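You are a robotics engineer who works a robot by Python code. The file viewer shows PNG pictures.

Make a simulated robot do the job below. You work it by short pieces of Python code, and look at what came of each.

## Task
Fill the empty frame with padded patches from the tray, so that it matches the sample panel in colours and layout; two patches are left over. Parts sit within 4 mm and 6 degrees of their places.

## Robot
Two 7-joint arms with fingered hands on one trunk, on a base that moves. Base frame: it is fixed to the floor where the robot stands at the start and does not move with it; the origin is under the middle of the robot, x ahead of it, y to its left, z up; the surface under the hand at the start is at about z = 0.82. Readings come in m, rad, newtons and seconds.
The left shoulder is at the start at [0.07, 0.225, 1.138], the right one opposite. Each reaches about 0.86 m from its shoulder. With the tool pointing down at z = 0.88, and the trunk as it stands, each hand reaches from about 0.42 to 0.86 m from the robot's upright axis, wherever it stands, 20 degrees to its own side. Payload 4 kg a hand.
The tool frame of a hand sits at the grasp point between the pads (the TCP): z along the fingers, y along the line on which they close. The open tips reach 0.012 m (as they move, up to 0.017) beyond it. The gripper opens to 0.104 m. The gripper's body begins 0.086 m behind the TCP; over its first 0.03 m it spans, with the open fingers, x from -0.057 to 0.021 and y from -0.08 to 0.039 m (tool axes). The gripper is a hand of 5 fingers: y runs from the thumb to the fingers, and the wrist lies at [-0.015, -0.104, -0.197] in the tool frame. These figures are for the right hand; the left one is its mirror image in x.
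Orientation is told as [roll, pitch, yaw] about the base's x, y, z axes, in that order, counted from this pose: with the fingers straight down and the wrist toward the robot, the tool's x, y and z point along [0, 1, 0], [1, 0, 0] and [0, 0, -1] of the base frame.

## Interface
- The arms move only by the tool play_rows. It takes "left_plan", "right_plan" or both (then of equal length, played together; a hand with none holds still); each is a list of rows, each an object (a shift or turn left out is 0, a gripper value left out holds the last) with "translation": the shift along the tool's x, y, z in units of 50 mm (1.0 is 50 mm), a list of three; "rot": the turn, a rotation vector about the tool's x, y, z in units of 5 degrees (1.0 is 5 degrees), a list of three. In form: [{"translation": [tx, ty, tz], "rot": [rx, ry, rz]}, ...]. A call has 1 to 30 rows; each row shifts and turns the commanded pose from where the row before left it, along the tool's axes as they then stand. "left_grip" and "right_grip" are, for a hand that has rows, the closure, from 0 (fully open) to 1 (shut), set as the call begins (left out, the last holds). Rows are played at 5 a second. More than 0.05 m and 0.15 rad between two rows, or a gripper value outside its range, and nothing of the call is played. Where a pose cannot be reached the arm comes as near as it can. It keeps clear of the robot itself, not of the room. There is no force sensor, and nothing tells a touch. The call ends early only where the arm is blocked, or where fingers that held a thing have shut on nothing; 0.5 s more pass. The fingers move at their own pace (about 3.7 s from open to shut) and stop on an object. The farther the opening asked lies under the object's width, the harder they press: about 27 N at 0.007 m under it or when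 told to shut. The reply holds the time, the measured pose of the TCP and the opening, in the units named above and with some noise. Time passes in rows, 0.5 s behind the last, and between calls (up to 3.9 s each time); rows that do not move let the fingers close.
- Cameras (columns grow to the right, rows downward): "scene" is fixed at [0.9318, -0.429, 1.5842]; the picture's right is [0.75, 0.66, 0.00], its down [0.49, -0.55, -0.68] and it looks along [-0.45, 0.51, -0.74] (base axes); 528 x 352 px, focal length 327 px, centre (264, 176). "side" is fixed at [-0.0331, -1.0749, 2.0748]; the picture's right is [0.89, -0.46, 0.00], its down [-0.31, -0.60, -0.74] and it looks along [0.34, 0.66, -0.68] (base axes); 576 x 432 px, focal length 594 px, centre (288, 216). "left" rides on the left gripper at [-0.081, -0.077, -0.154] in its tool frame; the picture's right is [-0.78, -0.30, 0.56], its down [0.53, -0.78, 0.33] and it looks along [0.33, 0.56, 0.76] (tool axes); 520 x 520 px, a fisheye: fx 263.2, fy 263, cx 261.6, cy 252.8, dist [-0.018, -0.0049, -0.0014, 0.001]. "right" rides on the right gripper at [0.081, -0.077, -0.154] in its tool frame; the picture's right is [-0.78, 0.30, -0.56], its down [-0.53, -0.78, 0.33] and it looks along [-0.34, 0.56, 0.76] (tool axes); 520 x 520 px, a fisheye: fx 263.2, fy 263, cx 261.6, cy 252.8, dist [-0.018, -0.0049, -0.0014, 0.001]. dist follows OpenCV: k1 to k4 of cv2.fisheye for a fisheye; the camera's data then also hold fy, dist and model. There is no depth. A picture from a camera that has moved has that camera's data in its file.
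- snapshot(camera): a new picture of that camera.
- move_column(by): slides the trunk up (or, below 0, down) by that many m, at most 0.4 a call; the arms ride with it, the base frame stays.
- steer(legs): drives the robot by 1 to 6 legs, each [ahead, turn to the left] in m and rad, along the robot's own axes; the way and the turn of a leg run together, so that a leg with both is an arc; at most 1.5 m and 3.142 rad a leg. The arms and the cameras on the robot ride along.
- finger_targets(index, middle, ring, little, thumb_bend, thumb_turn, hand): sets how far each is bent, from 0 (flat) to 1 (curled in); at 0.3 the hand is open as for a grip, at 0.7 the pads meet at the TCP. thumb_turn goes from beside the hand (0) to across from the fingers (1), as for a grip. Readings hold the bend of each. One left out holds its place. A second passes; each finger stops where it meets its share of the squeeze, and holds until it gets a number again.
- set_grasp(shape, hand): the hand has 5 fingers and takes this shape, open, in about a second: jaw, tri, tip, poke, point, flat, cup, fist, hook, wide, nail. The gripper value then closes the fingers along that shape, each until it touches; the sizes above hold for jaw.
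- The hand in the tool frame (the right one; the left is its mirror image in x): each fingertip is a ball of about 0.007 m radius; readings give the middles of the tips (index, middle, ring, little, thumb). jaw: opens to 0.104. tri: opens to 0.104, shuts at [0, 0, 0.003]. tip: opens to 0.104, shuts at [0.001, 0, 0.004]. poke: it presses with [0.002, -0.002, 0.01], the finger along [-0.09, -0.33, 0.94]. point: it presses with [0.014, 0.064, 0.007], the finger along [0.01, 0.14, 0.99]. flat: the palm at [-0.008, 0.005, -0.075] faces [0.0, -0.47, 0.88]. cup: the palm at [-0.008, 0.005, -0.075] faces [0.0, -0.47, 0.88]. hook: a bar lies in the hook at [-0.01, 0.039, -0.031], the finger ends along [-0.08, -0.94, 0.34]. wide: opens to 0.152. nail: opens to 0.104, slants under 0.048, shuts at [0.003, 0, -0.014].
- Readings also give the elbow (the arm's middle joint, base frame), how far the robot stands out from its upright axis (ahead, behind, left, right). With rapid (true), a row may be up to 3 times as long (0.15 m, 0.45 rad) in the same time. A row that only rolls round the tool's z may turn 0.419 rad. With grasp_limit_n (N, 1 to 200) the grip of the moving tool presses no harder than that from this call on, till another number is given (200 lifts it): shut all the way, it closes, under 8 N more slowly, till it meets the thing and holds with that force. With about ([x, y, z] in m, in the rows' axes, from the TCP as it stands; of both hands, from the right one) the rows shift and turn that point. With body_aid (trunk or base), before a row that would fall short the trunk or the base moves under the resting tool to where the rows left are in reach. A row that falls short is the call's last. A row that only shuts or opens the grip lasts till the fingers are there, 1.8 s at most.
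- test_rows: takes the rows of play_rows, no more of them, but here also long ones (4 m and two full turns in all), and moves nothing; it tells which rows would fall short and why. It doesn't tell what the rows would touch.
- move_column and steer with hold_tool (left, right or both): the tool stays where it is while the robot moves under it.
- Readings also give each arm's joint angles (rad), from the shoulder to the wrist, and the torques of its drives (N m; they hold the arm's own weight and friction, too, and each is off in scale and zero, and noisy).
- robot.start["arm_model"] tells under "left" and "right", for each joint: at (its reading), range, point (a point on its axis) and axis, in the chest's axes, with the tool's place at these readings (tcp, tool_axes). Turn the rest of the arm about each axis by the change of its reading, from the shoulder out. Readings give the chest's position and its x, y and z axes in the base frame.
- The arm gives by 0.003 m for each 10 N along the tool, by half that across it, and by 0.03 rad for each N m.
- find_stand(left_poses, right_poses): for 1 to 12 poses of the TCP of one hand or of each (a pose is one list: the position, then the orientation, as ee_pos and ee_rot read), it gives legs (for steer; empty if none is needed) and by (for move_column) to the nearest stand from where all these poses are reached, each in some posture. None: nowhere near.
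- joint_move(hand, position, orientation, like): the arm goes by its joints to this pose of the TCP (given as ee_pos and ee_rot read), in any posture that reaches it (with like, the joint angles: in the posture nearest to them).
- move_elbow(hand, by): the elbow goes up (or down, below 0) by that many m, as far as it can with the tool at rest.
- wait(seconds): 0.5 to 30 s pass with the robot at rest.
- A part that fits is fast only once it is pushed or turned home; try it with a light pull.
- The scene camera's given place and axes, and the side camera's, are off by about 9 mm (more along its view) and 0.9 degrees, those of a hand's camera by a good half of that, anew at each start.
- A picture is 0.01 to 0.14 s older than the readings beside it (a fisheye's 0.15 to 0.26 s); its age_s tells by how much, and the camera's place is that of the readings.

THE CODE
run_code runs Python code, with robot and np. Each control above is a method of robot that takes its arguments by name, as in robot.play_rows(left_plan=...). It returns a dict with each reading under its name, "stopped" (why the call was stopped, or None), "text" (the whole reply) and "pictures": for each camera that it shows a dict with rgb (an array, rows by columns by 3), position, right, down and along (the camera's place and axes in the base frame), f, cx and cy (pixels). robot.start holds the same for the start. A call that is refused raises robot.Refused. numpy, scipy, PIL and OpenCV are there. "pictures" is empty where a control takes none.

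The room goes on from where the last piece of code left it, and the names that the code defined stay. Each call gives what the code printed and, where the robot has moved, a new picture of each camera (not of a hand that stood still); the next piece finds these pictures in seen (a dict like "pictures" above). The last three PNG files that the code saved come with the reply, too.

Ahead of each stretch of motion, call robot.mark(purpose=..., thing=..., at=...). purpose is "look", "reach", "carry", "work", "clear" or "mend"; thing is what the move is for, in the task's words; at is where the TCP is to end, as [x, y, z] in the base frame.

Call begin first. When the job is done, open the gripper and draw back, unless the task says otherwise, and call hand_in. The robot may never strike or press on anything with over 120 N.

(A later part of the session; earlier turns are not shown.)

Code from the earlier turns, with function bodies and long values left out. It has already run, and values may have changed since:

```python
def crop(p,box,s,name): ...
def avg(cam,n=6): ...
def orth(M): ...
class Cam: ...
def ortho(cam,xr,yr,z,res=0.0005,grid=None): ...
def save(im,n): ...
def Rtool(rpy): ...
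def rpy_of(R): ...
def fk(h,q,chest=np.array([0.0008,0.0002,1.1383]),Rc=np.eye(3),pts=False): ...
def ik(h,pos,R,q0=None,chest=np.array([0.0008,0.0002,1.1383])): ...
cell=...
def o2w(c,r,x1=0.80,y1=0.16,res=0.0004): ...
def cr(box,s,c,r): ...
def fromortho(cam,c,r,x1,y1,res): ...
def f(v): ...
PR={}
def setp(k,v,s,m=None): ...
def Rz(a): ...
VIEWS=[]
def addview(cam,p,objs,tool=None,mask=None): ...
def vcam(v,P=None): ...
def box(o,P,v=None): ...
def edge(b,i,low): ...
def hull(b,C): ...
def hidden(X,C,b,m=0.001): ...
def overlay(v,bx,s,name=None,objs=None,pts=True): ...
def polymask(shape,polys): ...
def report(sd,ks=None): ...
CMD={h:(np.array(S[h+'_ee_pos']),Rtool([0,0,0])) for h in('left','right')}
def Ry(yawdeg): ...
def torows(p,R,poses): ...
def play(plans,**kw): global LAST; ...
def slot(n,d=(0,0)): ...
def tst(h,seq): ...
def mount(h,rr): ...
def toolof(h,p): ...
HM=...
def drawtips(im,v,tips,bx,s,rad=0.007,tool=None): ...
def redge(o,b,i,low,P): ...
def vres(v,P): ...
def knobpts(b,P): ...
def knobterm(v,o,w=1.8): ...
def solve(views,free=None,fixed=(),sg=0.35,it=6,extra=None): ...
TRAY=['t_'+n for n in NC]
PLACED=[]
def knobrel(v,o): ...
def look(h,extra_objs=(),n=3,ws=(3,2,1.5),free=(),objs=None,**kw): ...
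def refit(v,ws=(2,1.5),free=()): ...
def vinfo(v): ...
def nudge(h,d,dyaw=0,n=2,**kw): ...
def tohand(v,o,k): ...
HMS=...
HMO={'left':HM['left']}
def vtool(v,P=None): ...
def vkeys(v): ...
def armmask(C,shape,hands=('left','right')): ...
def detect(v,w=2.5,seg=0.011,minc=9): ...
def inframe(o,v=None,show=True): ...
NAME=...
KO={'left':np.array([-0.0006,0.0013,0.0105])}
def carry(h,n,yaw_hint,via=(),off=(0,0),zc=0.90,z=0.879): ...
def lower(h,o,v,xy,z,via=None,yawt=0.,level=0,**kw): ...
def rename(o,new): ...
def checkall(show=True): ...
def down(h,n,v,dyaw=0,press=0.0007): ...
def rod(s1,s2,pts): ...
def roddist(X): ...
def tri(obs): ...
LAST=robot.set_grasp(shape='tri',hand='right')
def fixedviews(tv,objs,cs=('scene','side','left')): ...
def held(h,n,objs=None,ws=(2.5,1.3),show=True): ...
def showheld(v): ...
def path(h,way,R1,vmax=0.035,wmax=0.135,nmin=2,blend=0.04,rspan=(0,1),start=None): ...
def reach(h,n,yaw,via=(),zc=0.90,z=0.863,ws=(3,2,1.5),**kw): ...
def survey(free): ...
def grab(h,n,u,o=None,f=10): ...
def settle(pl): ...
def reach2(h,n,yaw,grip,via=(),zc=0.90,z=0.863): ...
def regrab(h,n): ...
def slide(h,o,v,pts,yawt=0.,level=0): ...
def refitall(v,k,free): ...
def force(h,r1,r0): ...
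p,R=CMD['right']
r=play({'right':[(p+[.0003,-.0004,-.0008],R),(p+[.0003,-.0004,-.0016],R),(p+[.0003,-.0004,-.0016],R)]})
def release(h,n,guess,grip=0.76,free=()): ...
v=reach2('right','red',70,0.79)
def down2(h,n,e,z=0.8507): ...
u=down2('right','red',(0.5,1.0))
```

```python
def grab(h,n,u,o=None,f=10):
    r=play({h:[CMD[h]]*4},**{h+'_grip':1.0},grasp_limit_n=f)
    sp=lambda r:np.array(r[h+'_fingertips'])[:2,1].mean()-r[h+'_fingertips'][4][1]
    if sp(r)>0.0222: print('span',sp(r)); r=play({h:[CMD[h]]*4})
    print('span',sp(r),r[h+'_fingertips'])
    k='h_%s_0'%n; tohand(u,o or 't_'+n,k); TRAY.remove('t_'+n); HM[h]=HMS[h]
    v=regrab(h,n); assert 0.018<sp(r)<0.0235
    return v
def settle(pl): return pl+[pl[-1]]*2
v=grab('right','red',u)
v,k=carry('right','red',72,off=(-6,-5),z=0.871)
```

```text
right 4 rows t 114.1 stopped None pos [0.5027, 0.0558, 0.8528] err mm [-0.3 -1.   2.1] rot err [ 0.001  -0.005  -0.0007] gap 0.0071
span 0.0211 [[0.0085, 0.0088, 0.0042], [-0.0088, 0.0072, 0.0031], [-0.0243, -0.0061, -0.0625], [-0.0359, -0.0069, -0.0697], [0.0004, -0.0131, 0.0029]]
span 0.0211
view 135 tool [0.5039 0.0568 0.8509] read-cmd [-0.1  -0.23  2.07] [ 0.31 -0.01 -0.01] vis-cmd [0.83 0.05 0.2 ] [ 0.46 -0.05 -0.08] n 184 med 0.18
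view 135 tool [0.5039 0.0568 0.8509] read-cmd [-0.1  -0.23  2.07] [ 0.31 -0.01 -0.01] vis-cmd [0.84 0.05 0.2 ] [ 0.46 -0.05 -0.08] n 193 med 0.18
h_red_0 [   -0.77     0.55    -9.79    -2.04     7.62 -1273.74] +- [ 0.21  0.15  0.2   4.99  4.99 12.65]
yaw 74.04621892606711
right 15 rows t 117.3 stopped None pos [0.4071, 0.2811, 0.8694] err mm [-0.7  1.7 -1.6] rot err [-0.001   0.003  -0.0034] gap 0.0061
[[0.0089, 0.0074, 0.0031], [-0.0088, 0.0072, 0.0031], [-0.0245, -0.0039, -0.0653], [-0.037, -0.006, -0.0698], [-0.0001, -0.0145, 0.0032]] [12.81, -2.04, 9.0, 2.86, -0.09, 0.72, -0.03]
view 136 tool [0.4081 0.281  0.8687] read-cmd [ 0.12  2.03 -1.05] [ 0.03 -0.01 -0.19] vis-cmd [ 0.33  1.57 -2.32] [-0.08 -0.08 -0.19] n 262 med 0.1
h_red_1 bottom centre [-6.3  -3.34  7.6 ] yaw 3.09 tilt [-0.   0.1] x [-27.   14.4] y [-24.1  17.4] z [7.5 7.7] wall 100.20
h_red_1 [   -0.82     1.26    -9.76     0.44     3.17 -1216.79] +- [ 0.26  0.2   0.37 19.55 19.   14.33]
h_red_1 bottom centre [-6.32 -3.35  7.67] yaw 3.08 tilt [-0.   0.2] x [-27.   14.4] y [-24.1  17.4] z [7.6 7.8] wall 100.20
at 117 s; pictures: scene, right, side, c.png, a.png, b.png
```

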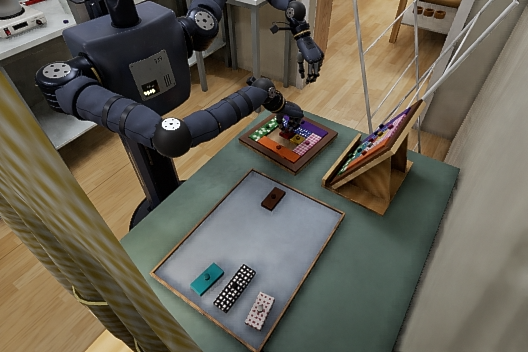

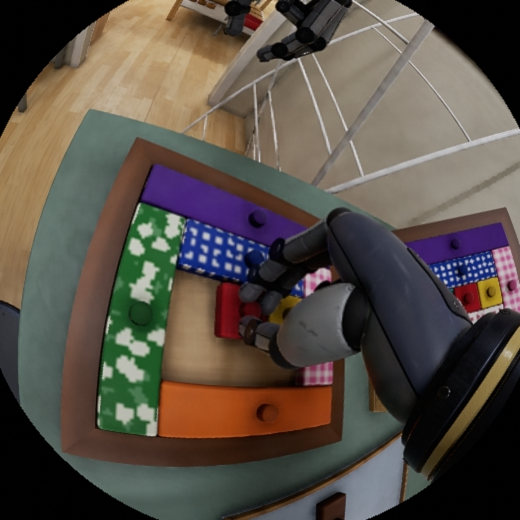

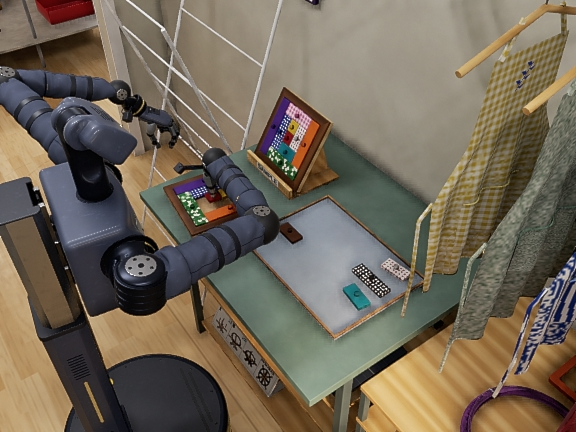

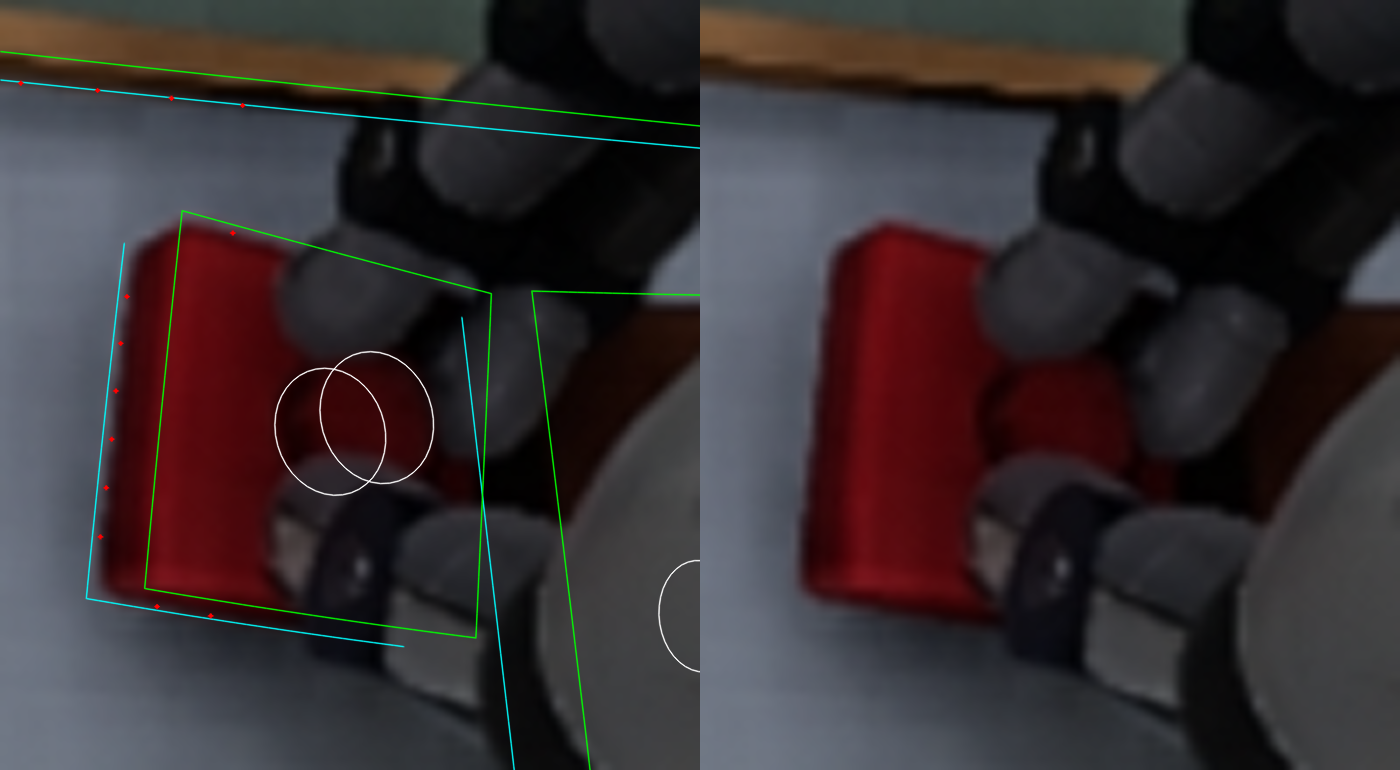

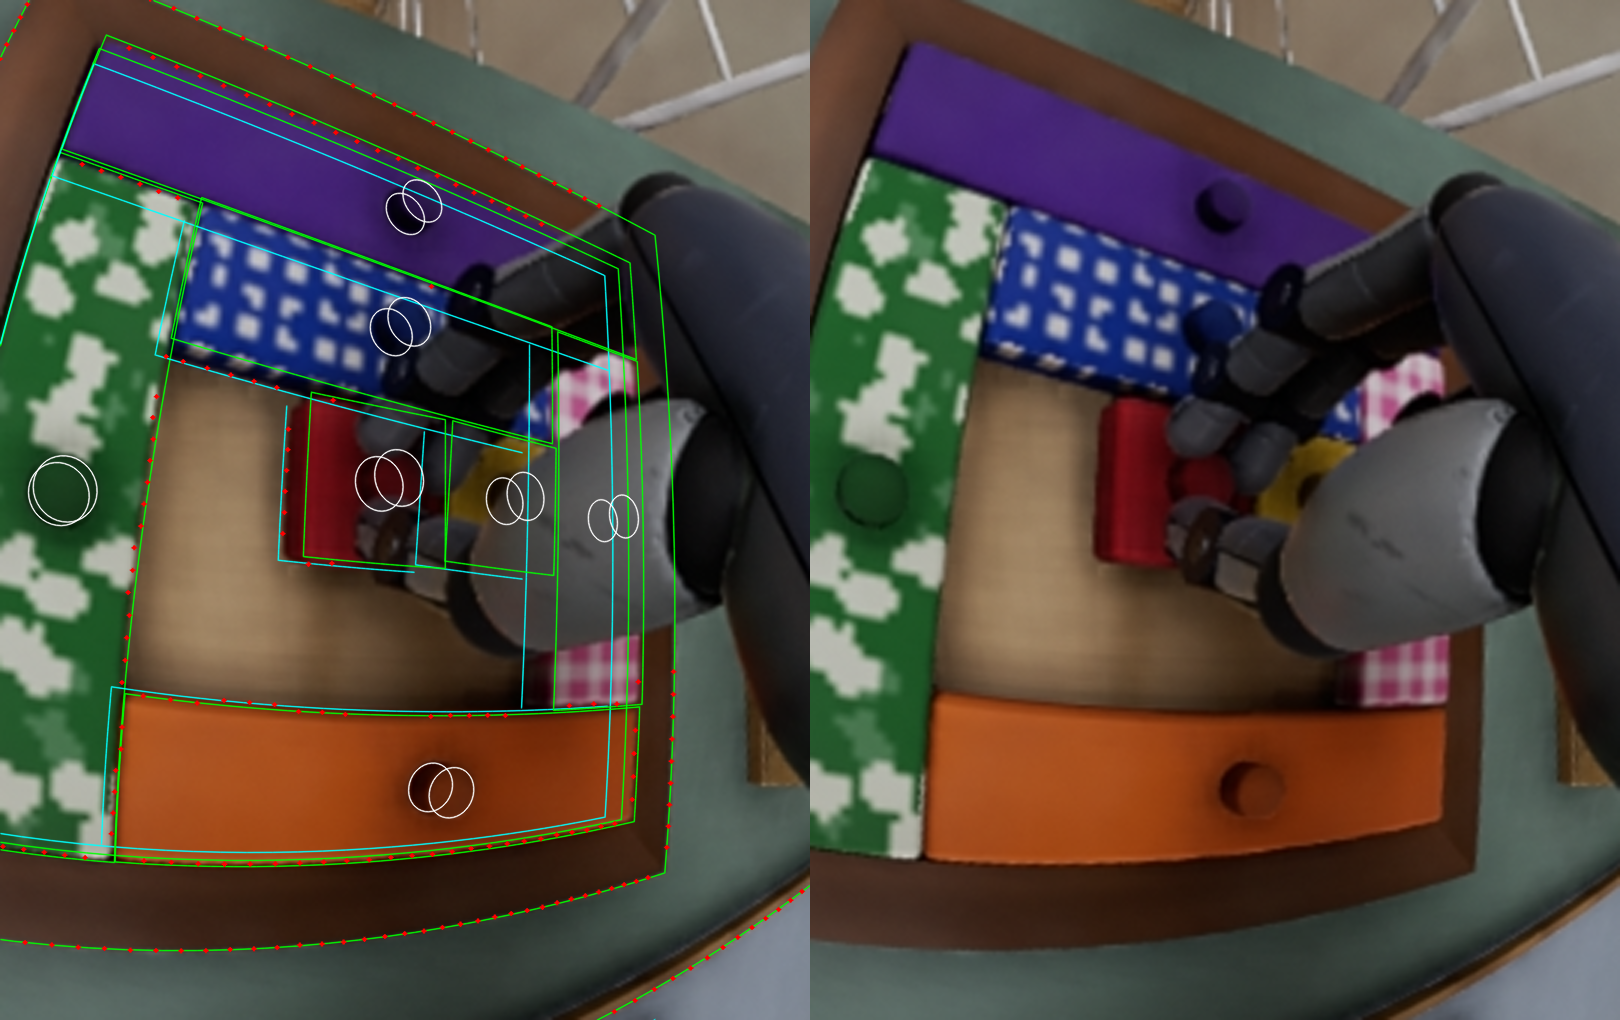

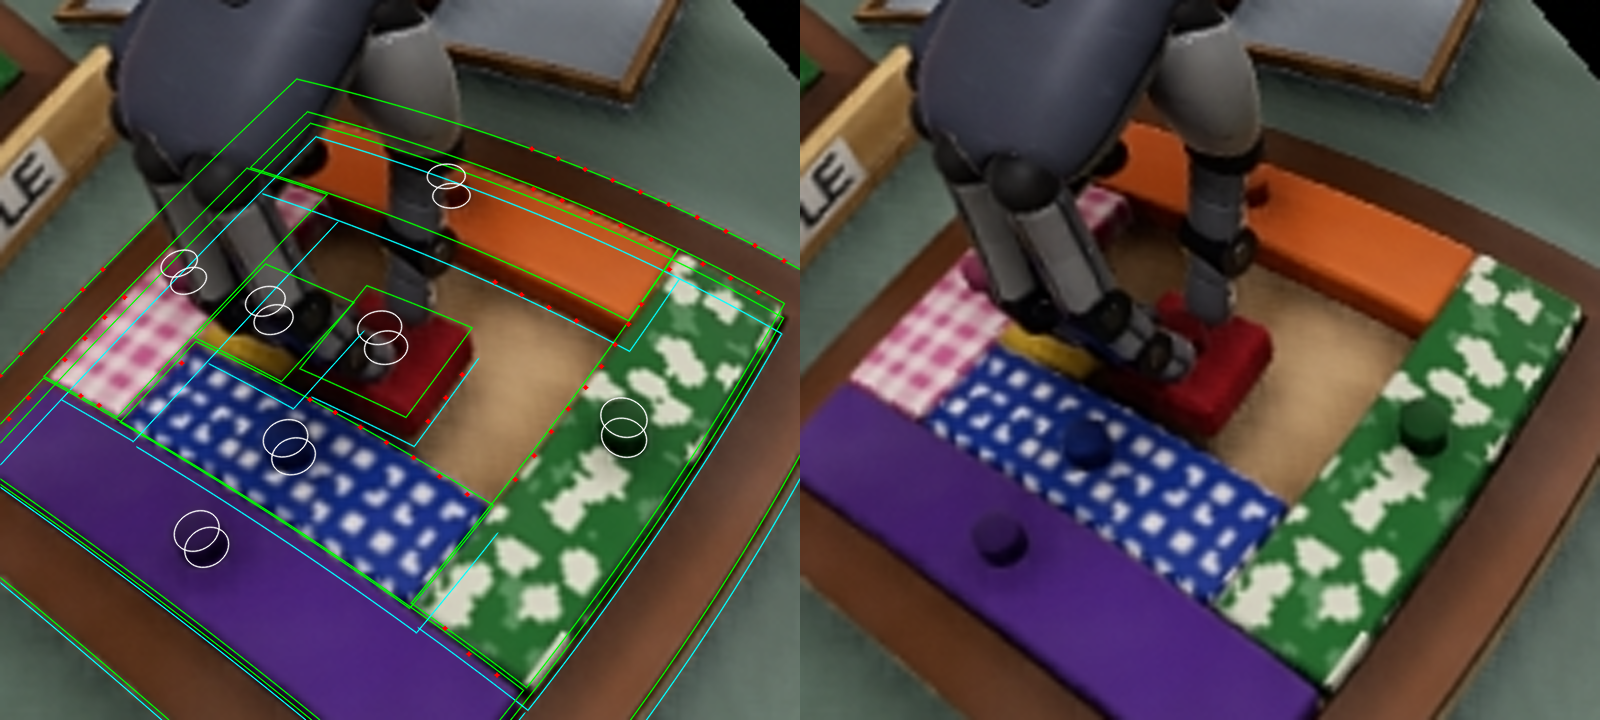

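```python
r0=v['read']
r=slide('right',k,v,[(-4.5,-2,4.5),(-1.5,-0.5,2),(0.8,0.2,1.5),(1.7,1.0,1.3),(1.9,1.8,1.2)]); print(force('right',r,r0))
v,k=held('right','red',ws=(2,1.3))
```

```text
right 7 rows t 118.8 stopped None pos [0.4153, 0.2865, 0.8649] err mm [-0.6  1.9  0.4] rot err [-0.001   0.001  -0.0027] gap 0.0072
[12.74, -1.59, 9.04, 2.01, -0.22, 0.77, -0.07]
[ 1.   0.6 -0.7]
view 140 tool [0.4156 0.2851 0.8638] read-cmd [0.42 0.38 0.98] [-0.06  0.02  0.  ] vis-cmd [-0.34  0.45 -0.69] [-0.03  0.01 -0.03] n 290 med 0.15
h_red_2 bottom centre [0.64 0.42 2.83] yaw -0.49 tilt [0.2 0. ] x [-19.2  20.5] y [-19.4  20.3] z [2.8 2.9] wall 100.20
h_red_2 [   -1.3      1.64    -9.71     3.28     2.39 -1227.03] +- [ 0.24  0.2   0.37 19.51 19.11 14.3 ]
h_red_2 bottom centre [0.63 0.42 2.88] yaw -0.43 tilt [0.2 0.1] x [-19.2  20.5] y [-19.4  20.3] z [2.8 3. ] wall 100.20
at 119 s; pictures: scene, right, side, a.png, b.png
```

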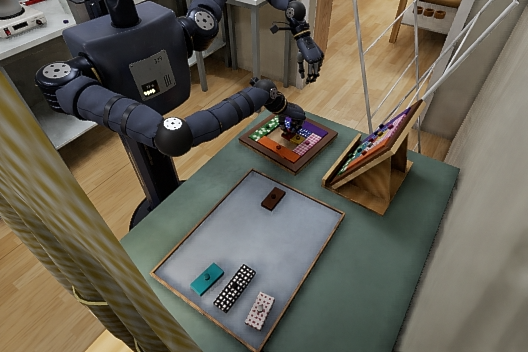

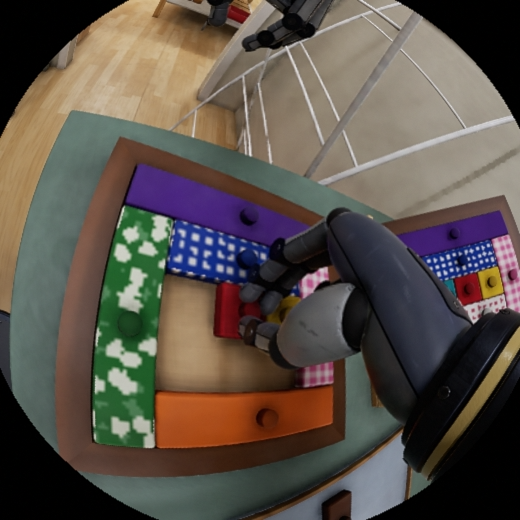

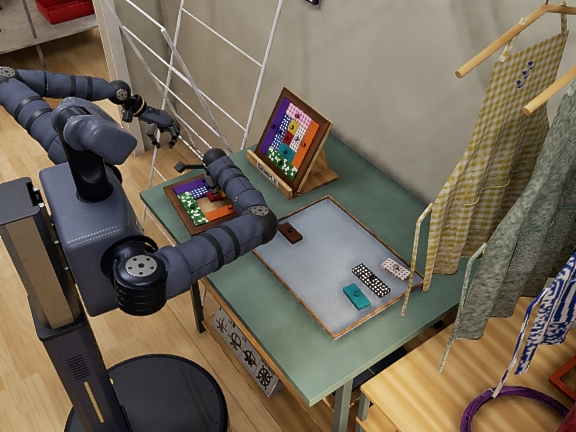

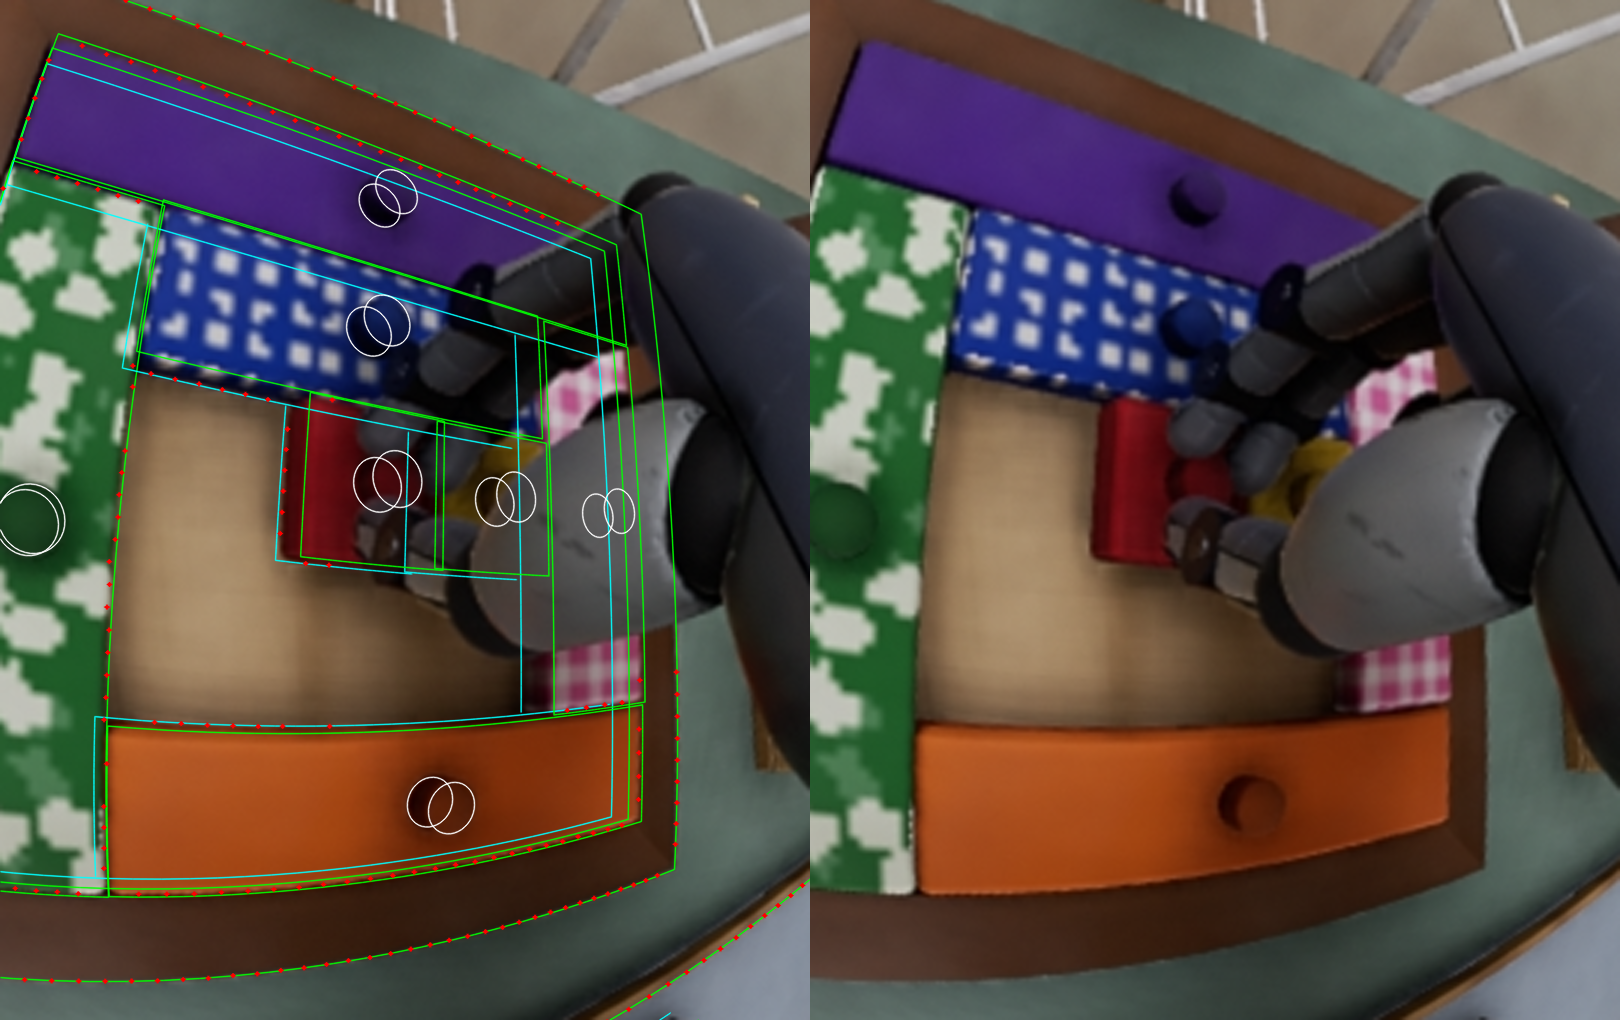

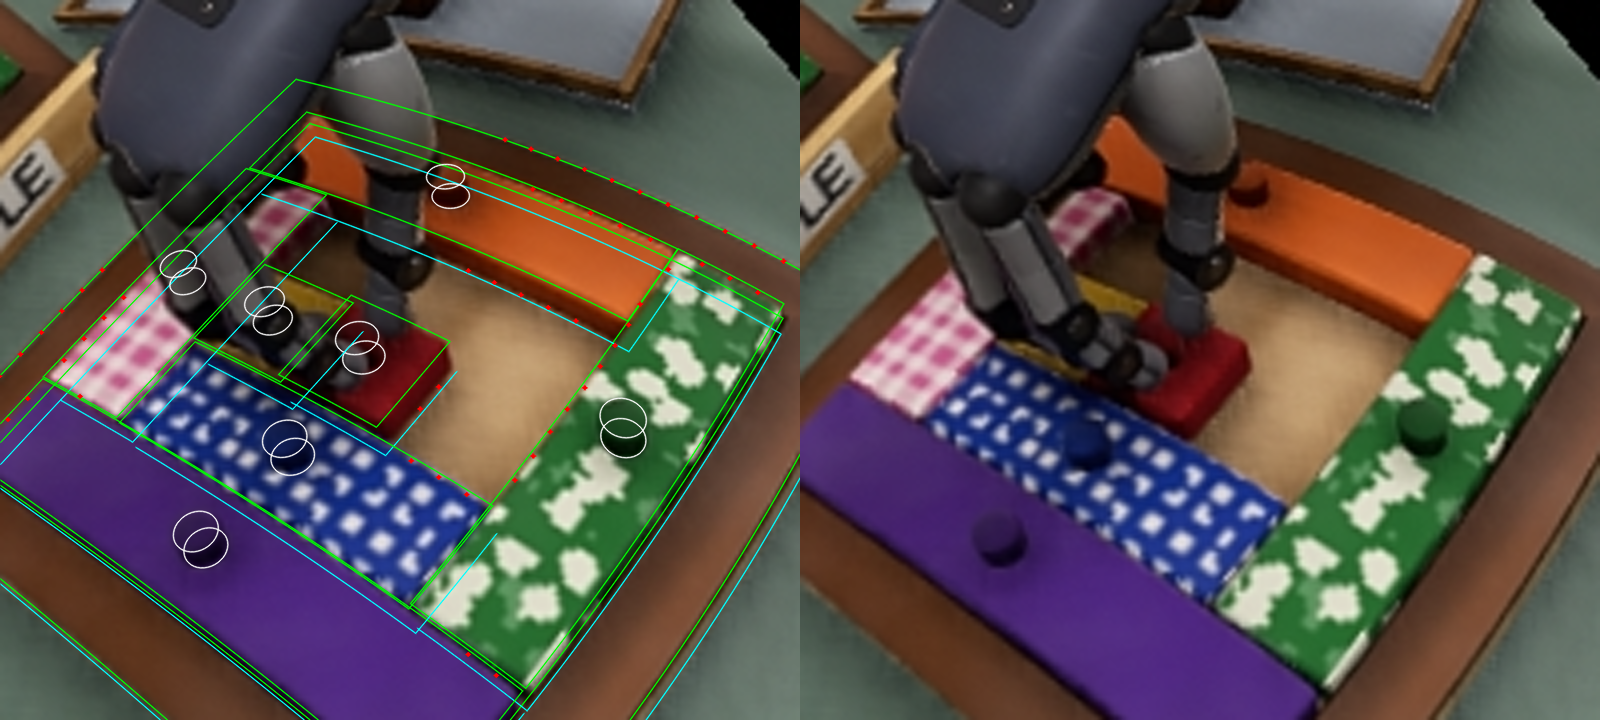

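```python
p,R=CMD['right']; r=play({'right':[(p+[.0002,.0009,-.0010],R),(p+[.0002,.0010,-.0022],R),(p+[.0002,.0010,-.0022],R)]}); print(force('right',r,r0))
PR['f_yellow'][0]=0.0402
u=release('right','red',(0.8,1.2,0))
```

```text
right 3 rows t 119.8 stopped None pos [0.4167, 0.2858, 0.8643] err mm [0.6 0.2 2. ] rot err [ 0.001   0.001  -0.0007] gap 0.0075
[ 2.3  1.4 -1.7]
right 1 rows t 121.3 stopped None pos [0.4162, 0.2861, 0.8638] err mm [0.1 0.5 1.5] rot err [-0.001   0.001  -0.0027] gap 0.0233
[[0.0085, 0.0193, 0.0037], [-0.0086, 0.0202, 0.004], [-0.0246, -0.0069, -0.0563], [-0.0366, -0.0076, -0.063], [0.0003, -0.021, 0.0025]]
view 144 tool [0.4176 0.2859 0.8622] read-cmd [2.15 0.03 1.88] [-0.02 -0.07  0.02] vis-cmd [ 1.47  0.27 -0.14] [-0.02 -0.04 -0.07] n 294 med 0.15
f_red bottom centre [0.39 0.96 0.  ] yaw -0.06 tilt [0. 0.] x [-19.3  20.1] y [-18.8  20.7] z [0. 0.] wall 100.20
[ 0.0037 -0.0024  0.0109]
at 121 s; pictures: scene, right, side, a.png, b.png
```

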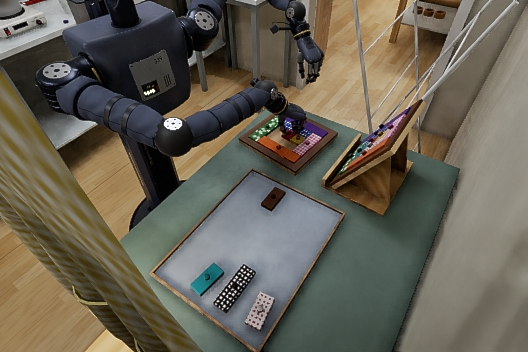

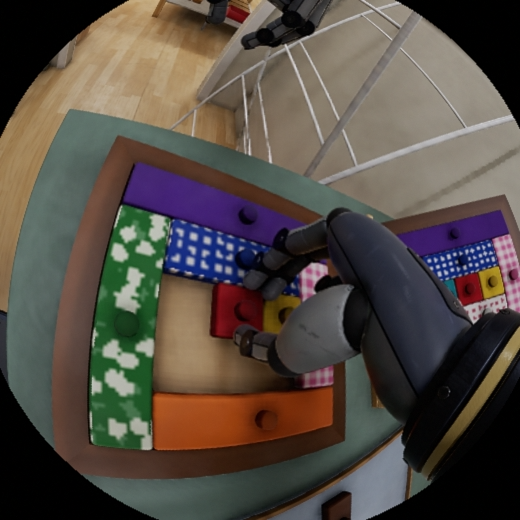

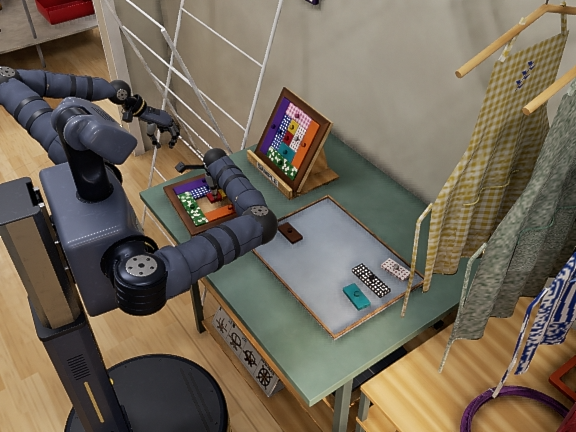

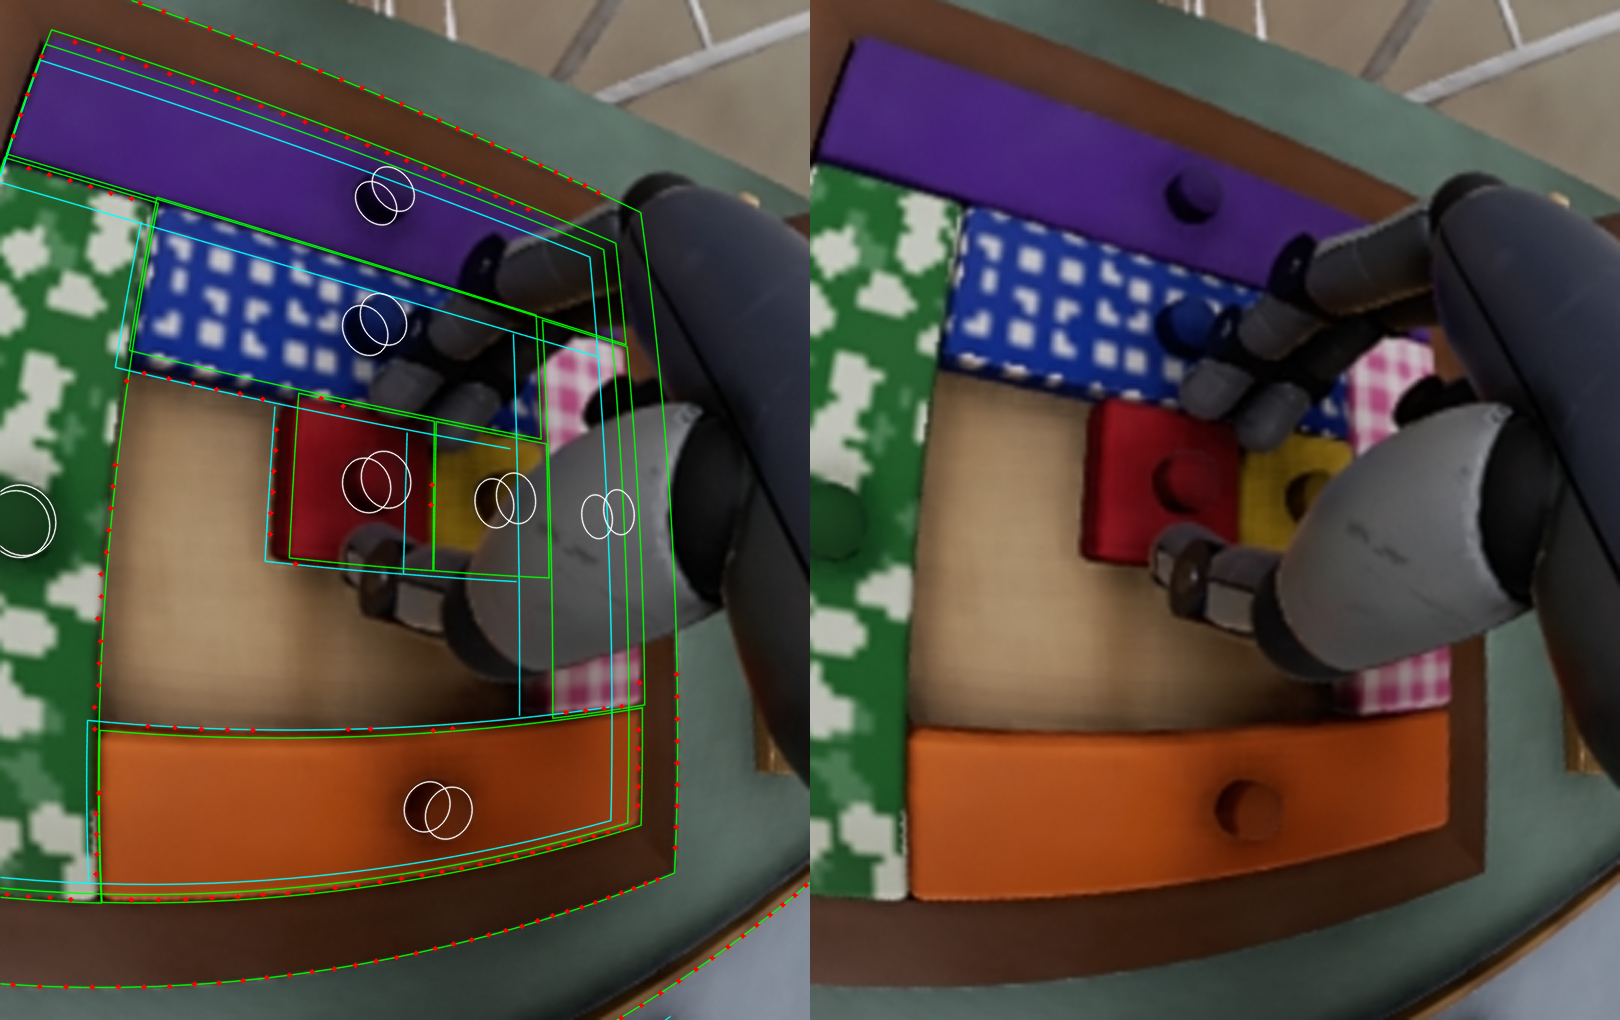

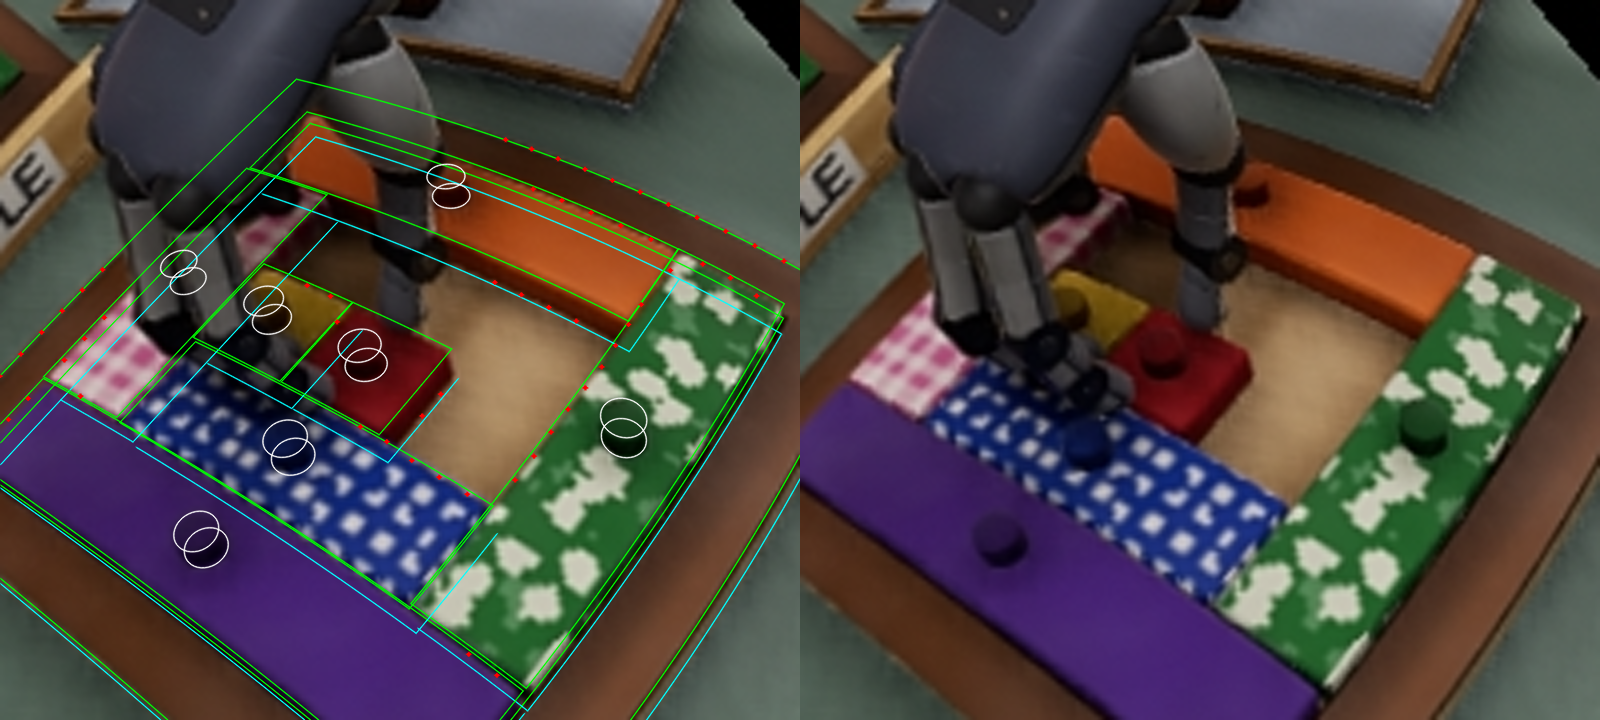

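```python
t=robot.test_rows(right_plan=torows(*CMD['right'],[(CMD['right'][0]+[0,0,.04],CMD['right'][1]),(np.r_[PR['t_white'][:2],.9],Ry(33)),(np.r_[PR['t_white'][:2],.85],Ry(33)),(np.r_[slot('white'),.9],Ry(112)),(np.r_[slot('white'),.86],Ry(112))]))['text']; print(t[:200]); assert t.startswith('every row')
v=reach2('right','white',33,0.79,via=[(0.52,0.10)])
fv=survey(['f_yellow','f_red'])
```

```text
every row is in reach
right fingertips at the last pose, as now bent (base frame): [[0.418, 0.259, 0.857], [0.434, 0.266, 0.857], [0.459, 0.247, 0.917], [0.471, 0.251, 0.924], [0.442, 0.225, 0.858]]
right 2 rows t 122.1 stopped None pos [0.4173, 0.286, 0.8734] err mm [1.2 0.4 1.1] rot err [-0.001  -0.001  -0.0027] gap 0.0234
right 22 rows t 126.6 stopped None pos [0.7479, -0.2282, 0.8642] err mm [0.9 1.  1.2] rot err [-0.003  0.001  0.003] gap 0.0202
[16.64, 1.04, 6.23, 3.74, 0.2, 0.79, 0.0]
view 148 tool [ 0.7485 -0.2278  0.864 ] read-cmd [1.83 0.04 2.49] [-0.07 -0.19  0.09] vis-cmd [1.53 1.39 1.  ] [-0.08 -0.22  0.12] n 138 med 0.12
knob [-0.0005 -0.0003  0.0229]
scene fin:0/9.00 fout:23/0.08 tin:63/0.09 t_white:1/0.35 t_teal:0/9.00 t_brown:12/0.11 t_black:2/0.43 f_green:7/0.07 f_purple:8/0.05 f_blue:1/0.02 f_orange:6/0.20 f_pink:4/0.16 f_yellow:0/9.00 f_red:1/0.13
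side fin:0/9.00 fout:25/0.04 tin:57/0.07 t_white:4/0.34 t_teal:6/0.04 t_brown:9/0.15 t_black:8/0.14 f_green:7/0.06 f_purple:9/0.17 f_blue:6/0.73 f_orange:7/0.19 f_pink:7/0.14 f_yellow:3/0.21 f_red:4/0.18
left fin:0/9.00 fout:41/0.04 tin:24/0.09 t_white:1/0.33 t_teal:0/9.00 t_brown:8/0.21 t_black:1/0.42 f_green:13/0.16 f_purple:6/0.21 f_blue:12/0.41 f_orange:21/0.14 f_pink:10/0.07 f_yellow:3/0.02 f_red:8/0.11
f_yellow bottom centre [42.21  0.92  0.  ] yaw -0.65 tilt [0. 0.] x [22.3 62.1] y [-19.   20.8] z [0. 0.] wall 100.20
f_red bottom centre [0.99 1.14 0.  ] yaw -0.02 tilt [0. 0.] x [-18.7  20.7] y [-18.6  20.8] z [0. 0.] wall 100.20
at 127 s; pictures: scene, right, side, a.png, b.png
```

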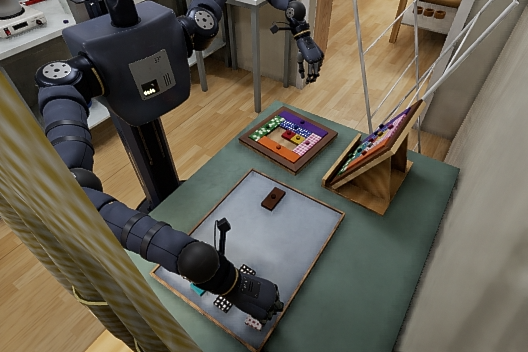

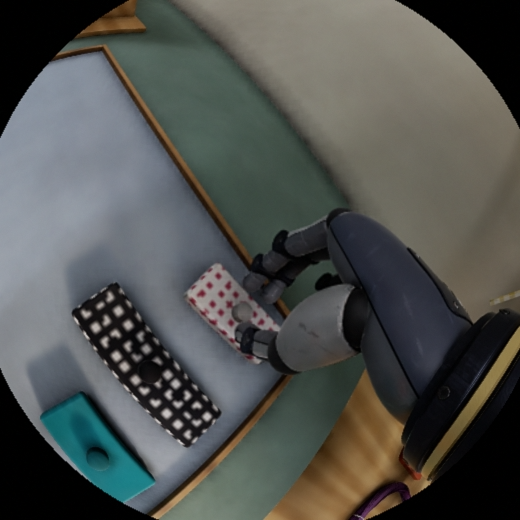

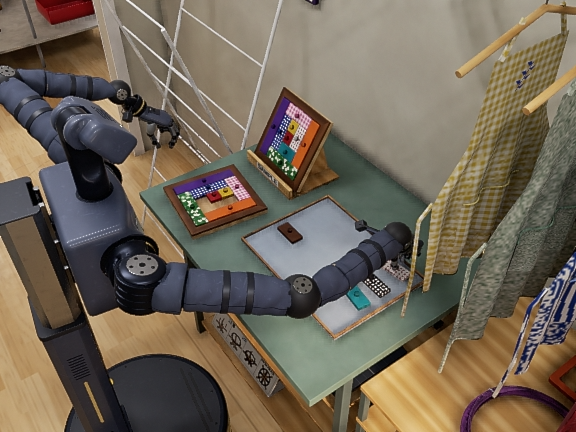

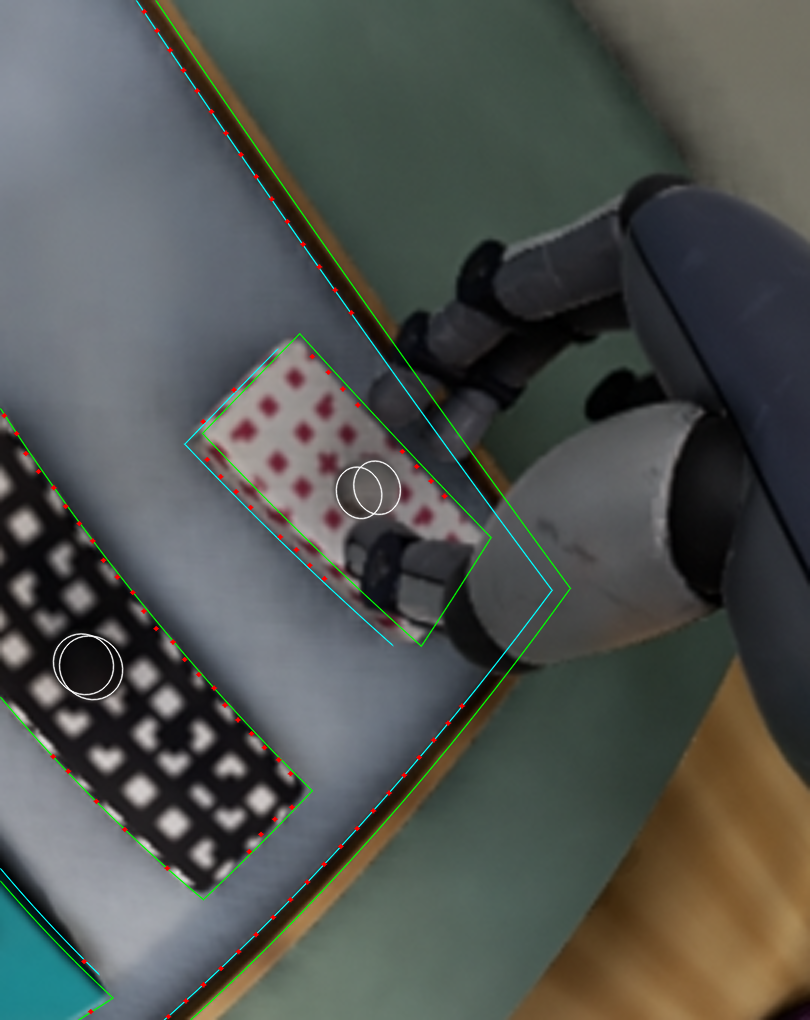

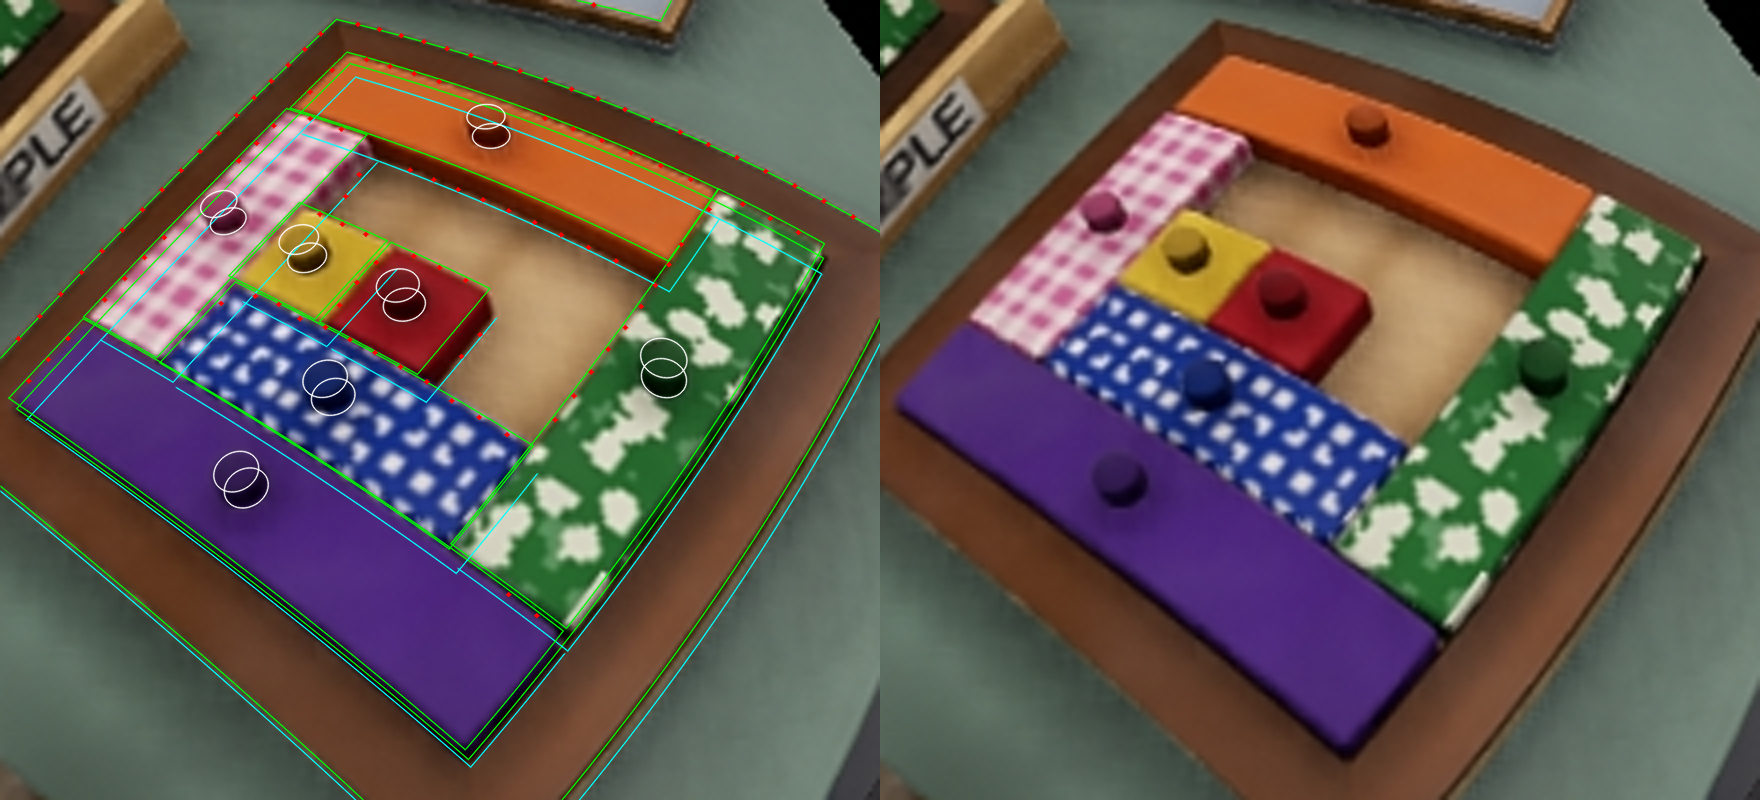

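```python
PR['f_yellow'][:]=[0.0405,0.0009,0]
u=down2('right','white',(1.2,1.0),z=0.8504); print(force('right',LAST,v['read']))
assert np.abs(knobrel(u,'t_white')-KO['right']).max()<0.0018 and knobrel(u,'t_white')[2]<0.0106
v=grab('right','white',u)
v,k=carry('right','white',108,via=[(0.51,0.06)],off=(-3,0),z=0.880)
```

```text
right 6 rows t 128.0 stopped None pos [0.7467, -0.23, 0.8516] err mm [-0.3  0.2  1.2] rot err [-0.002 -0.001  0.   ] gap 0.0202
[15.58, 0.9, 5.76, 3.04, 0.18, 0.55, -0.06] [[0.0082, 0.0187, 0.0042], [-0.0081, 0.0173, 0.0042], [-0.0253, -0.0069, -0.0552], [-0.036, -0.0087, -0.0617], [0.0005, -0.019, 0.0029]]
view 152 tool [ 0.7482 -0.2294  0.8511] read-cmd [ 1.36 -0.18  0.5 ] [ 0.06 -0.28  0.05] vis-cmd [1.26 0.8  0.74] [-0.02 -0.41  0.04] n 135 med 0.08
knob [0.0006 0.0008 0.01  ]
[-0.4 -0.1 -1.4]
right 4 rows t 129.8 stopped None pos [0.7464, -0.23, 0.8517] err mm [-0.6  0.2  1.3] rot err [-0.001 -0.004  0.003] gap 0.0058
span 0.0204 [[0.0096, 0.0104, 0.0036], [-0.0093, 0.009, 0.0042], [-0.0251, -0.0068, -0.0621], [-0.0357, -0.0076, -0.0678], [-0.0003, -0.0107, 0.0033]]
span 0.0204
view 153 tool [ 0.748  -0.2292  0.8511] read-cmd [ 1.04 -0.12  0.56] [ 0.1  -0.27  0.08] vis-cmd [0.97 1.03 0.72] [ 0.01 -0.36  0.07] n 127 med 0.07
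view 153 tool [ 0.748  -0.2292  0.8511] read-cmd [ 1.04 -0.12  0.56] [ 0.1  -0.27  0.08] vis-cmd [0.97 1.03 0.72] [ 0.01 -0.36  0.07] n 140 med 0.07
h_white_0 [   3.27    0.42  -10.03    3.16    6.49 1355.6 ] +- [0.22 0.19 0.2  4.96 4.93 9.14]
yaw 103.3960884374531
right 23 rows t 134.5 stopped None pos [0.4327, 0.2419, 0.8815] err mm [0.8 0.8 1.5] rot err [ 0.001   0.     -0.0036] gap 0.0045
[[0.0079, 0.0101, 0.0042], [-0.0093, 0.009, 0.0042], [-0.0248, -0.0041, -0.0644], [-0.0365, -0.0064, -0.0698], [-0.0003, -0.0107, 0.0033]] [13.67, -3.0, 8.37, 3.1, 0.3, 0.77, -0.01]
view 154 tool [0.4333 0.2413 0.8799] read-cmd [1.81 0.37 0.59] [0.08 0.03 0.03] vis-cmd [ 1.38  0.16 -0.11] [ 0.06  0.09 -0.06] n 205 med 0.13
h_white_1 bottom centre [ 19.22 -42.31  18.53] yaw -5.48 tilt [ 0.9 -0.1] x [-22.2  60.6] y [-65.7 -18.9] z [17.9 19.2] wall 100.20
h_white_1 [   0.57    0.22   -9.77   -5.73   -1.39 1252.37] +- [ 0.12  0.18  0.22  9.6  13.85  4.84]
h_white_1 bottom centre [ 19.2  -42.45  18.87] yaw -5.97 tilt [-0.2 -0.2] x [-22.3  60.7] y [-66.2 -18.7] z [18.7 19.1] wall 100.20
at 135 s; pictures: scene, right, side, c.png, a.png, b.png
```

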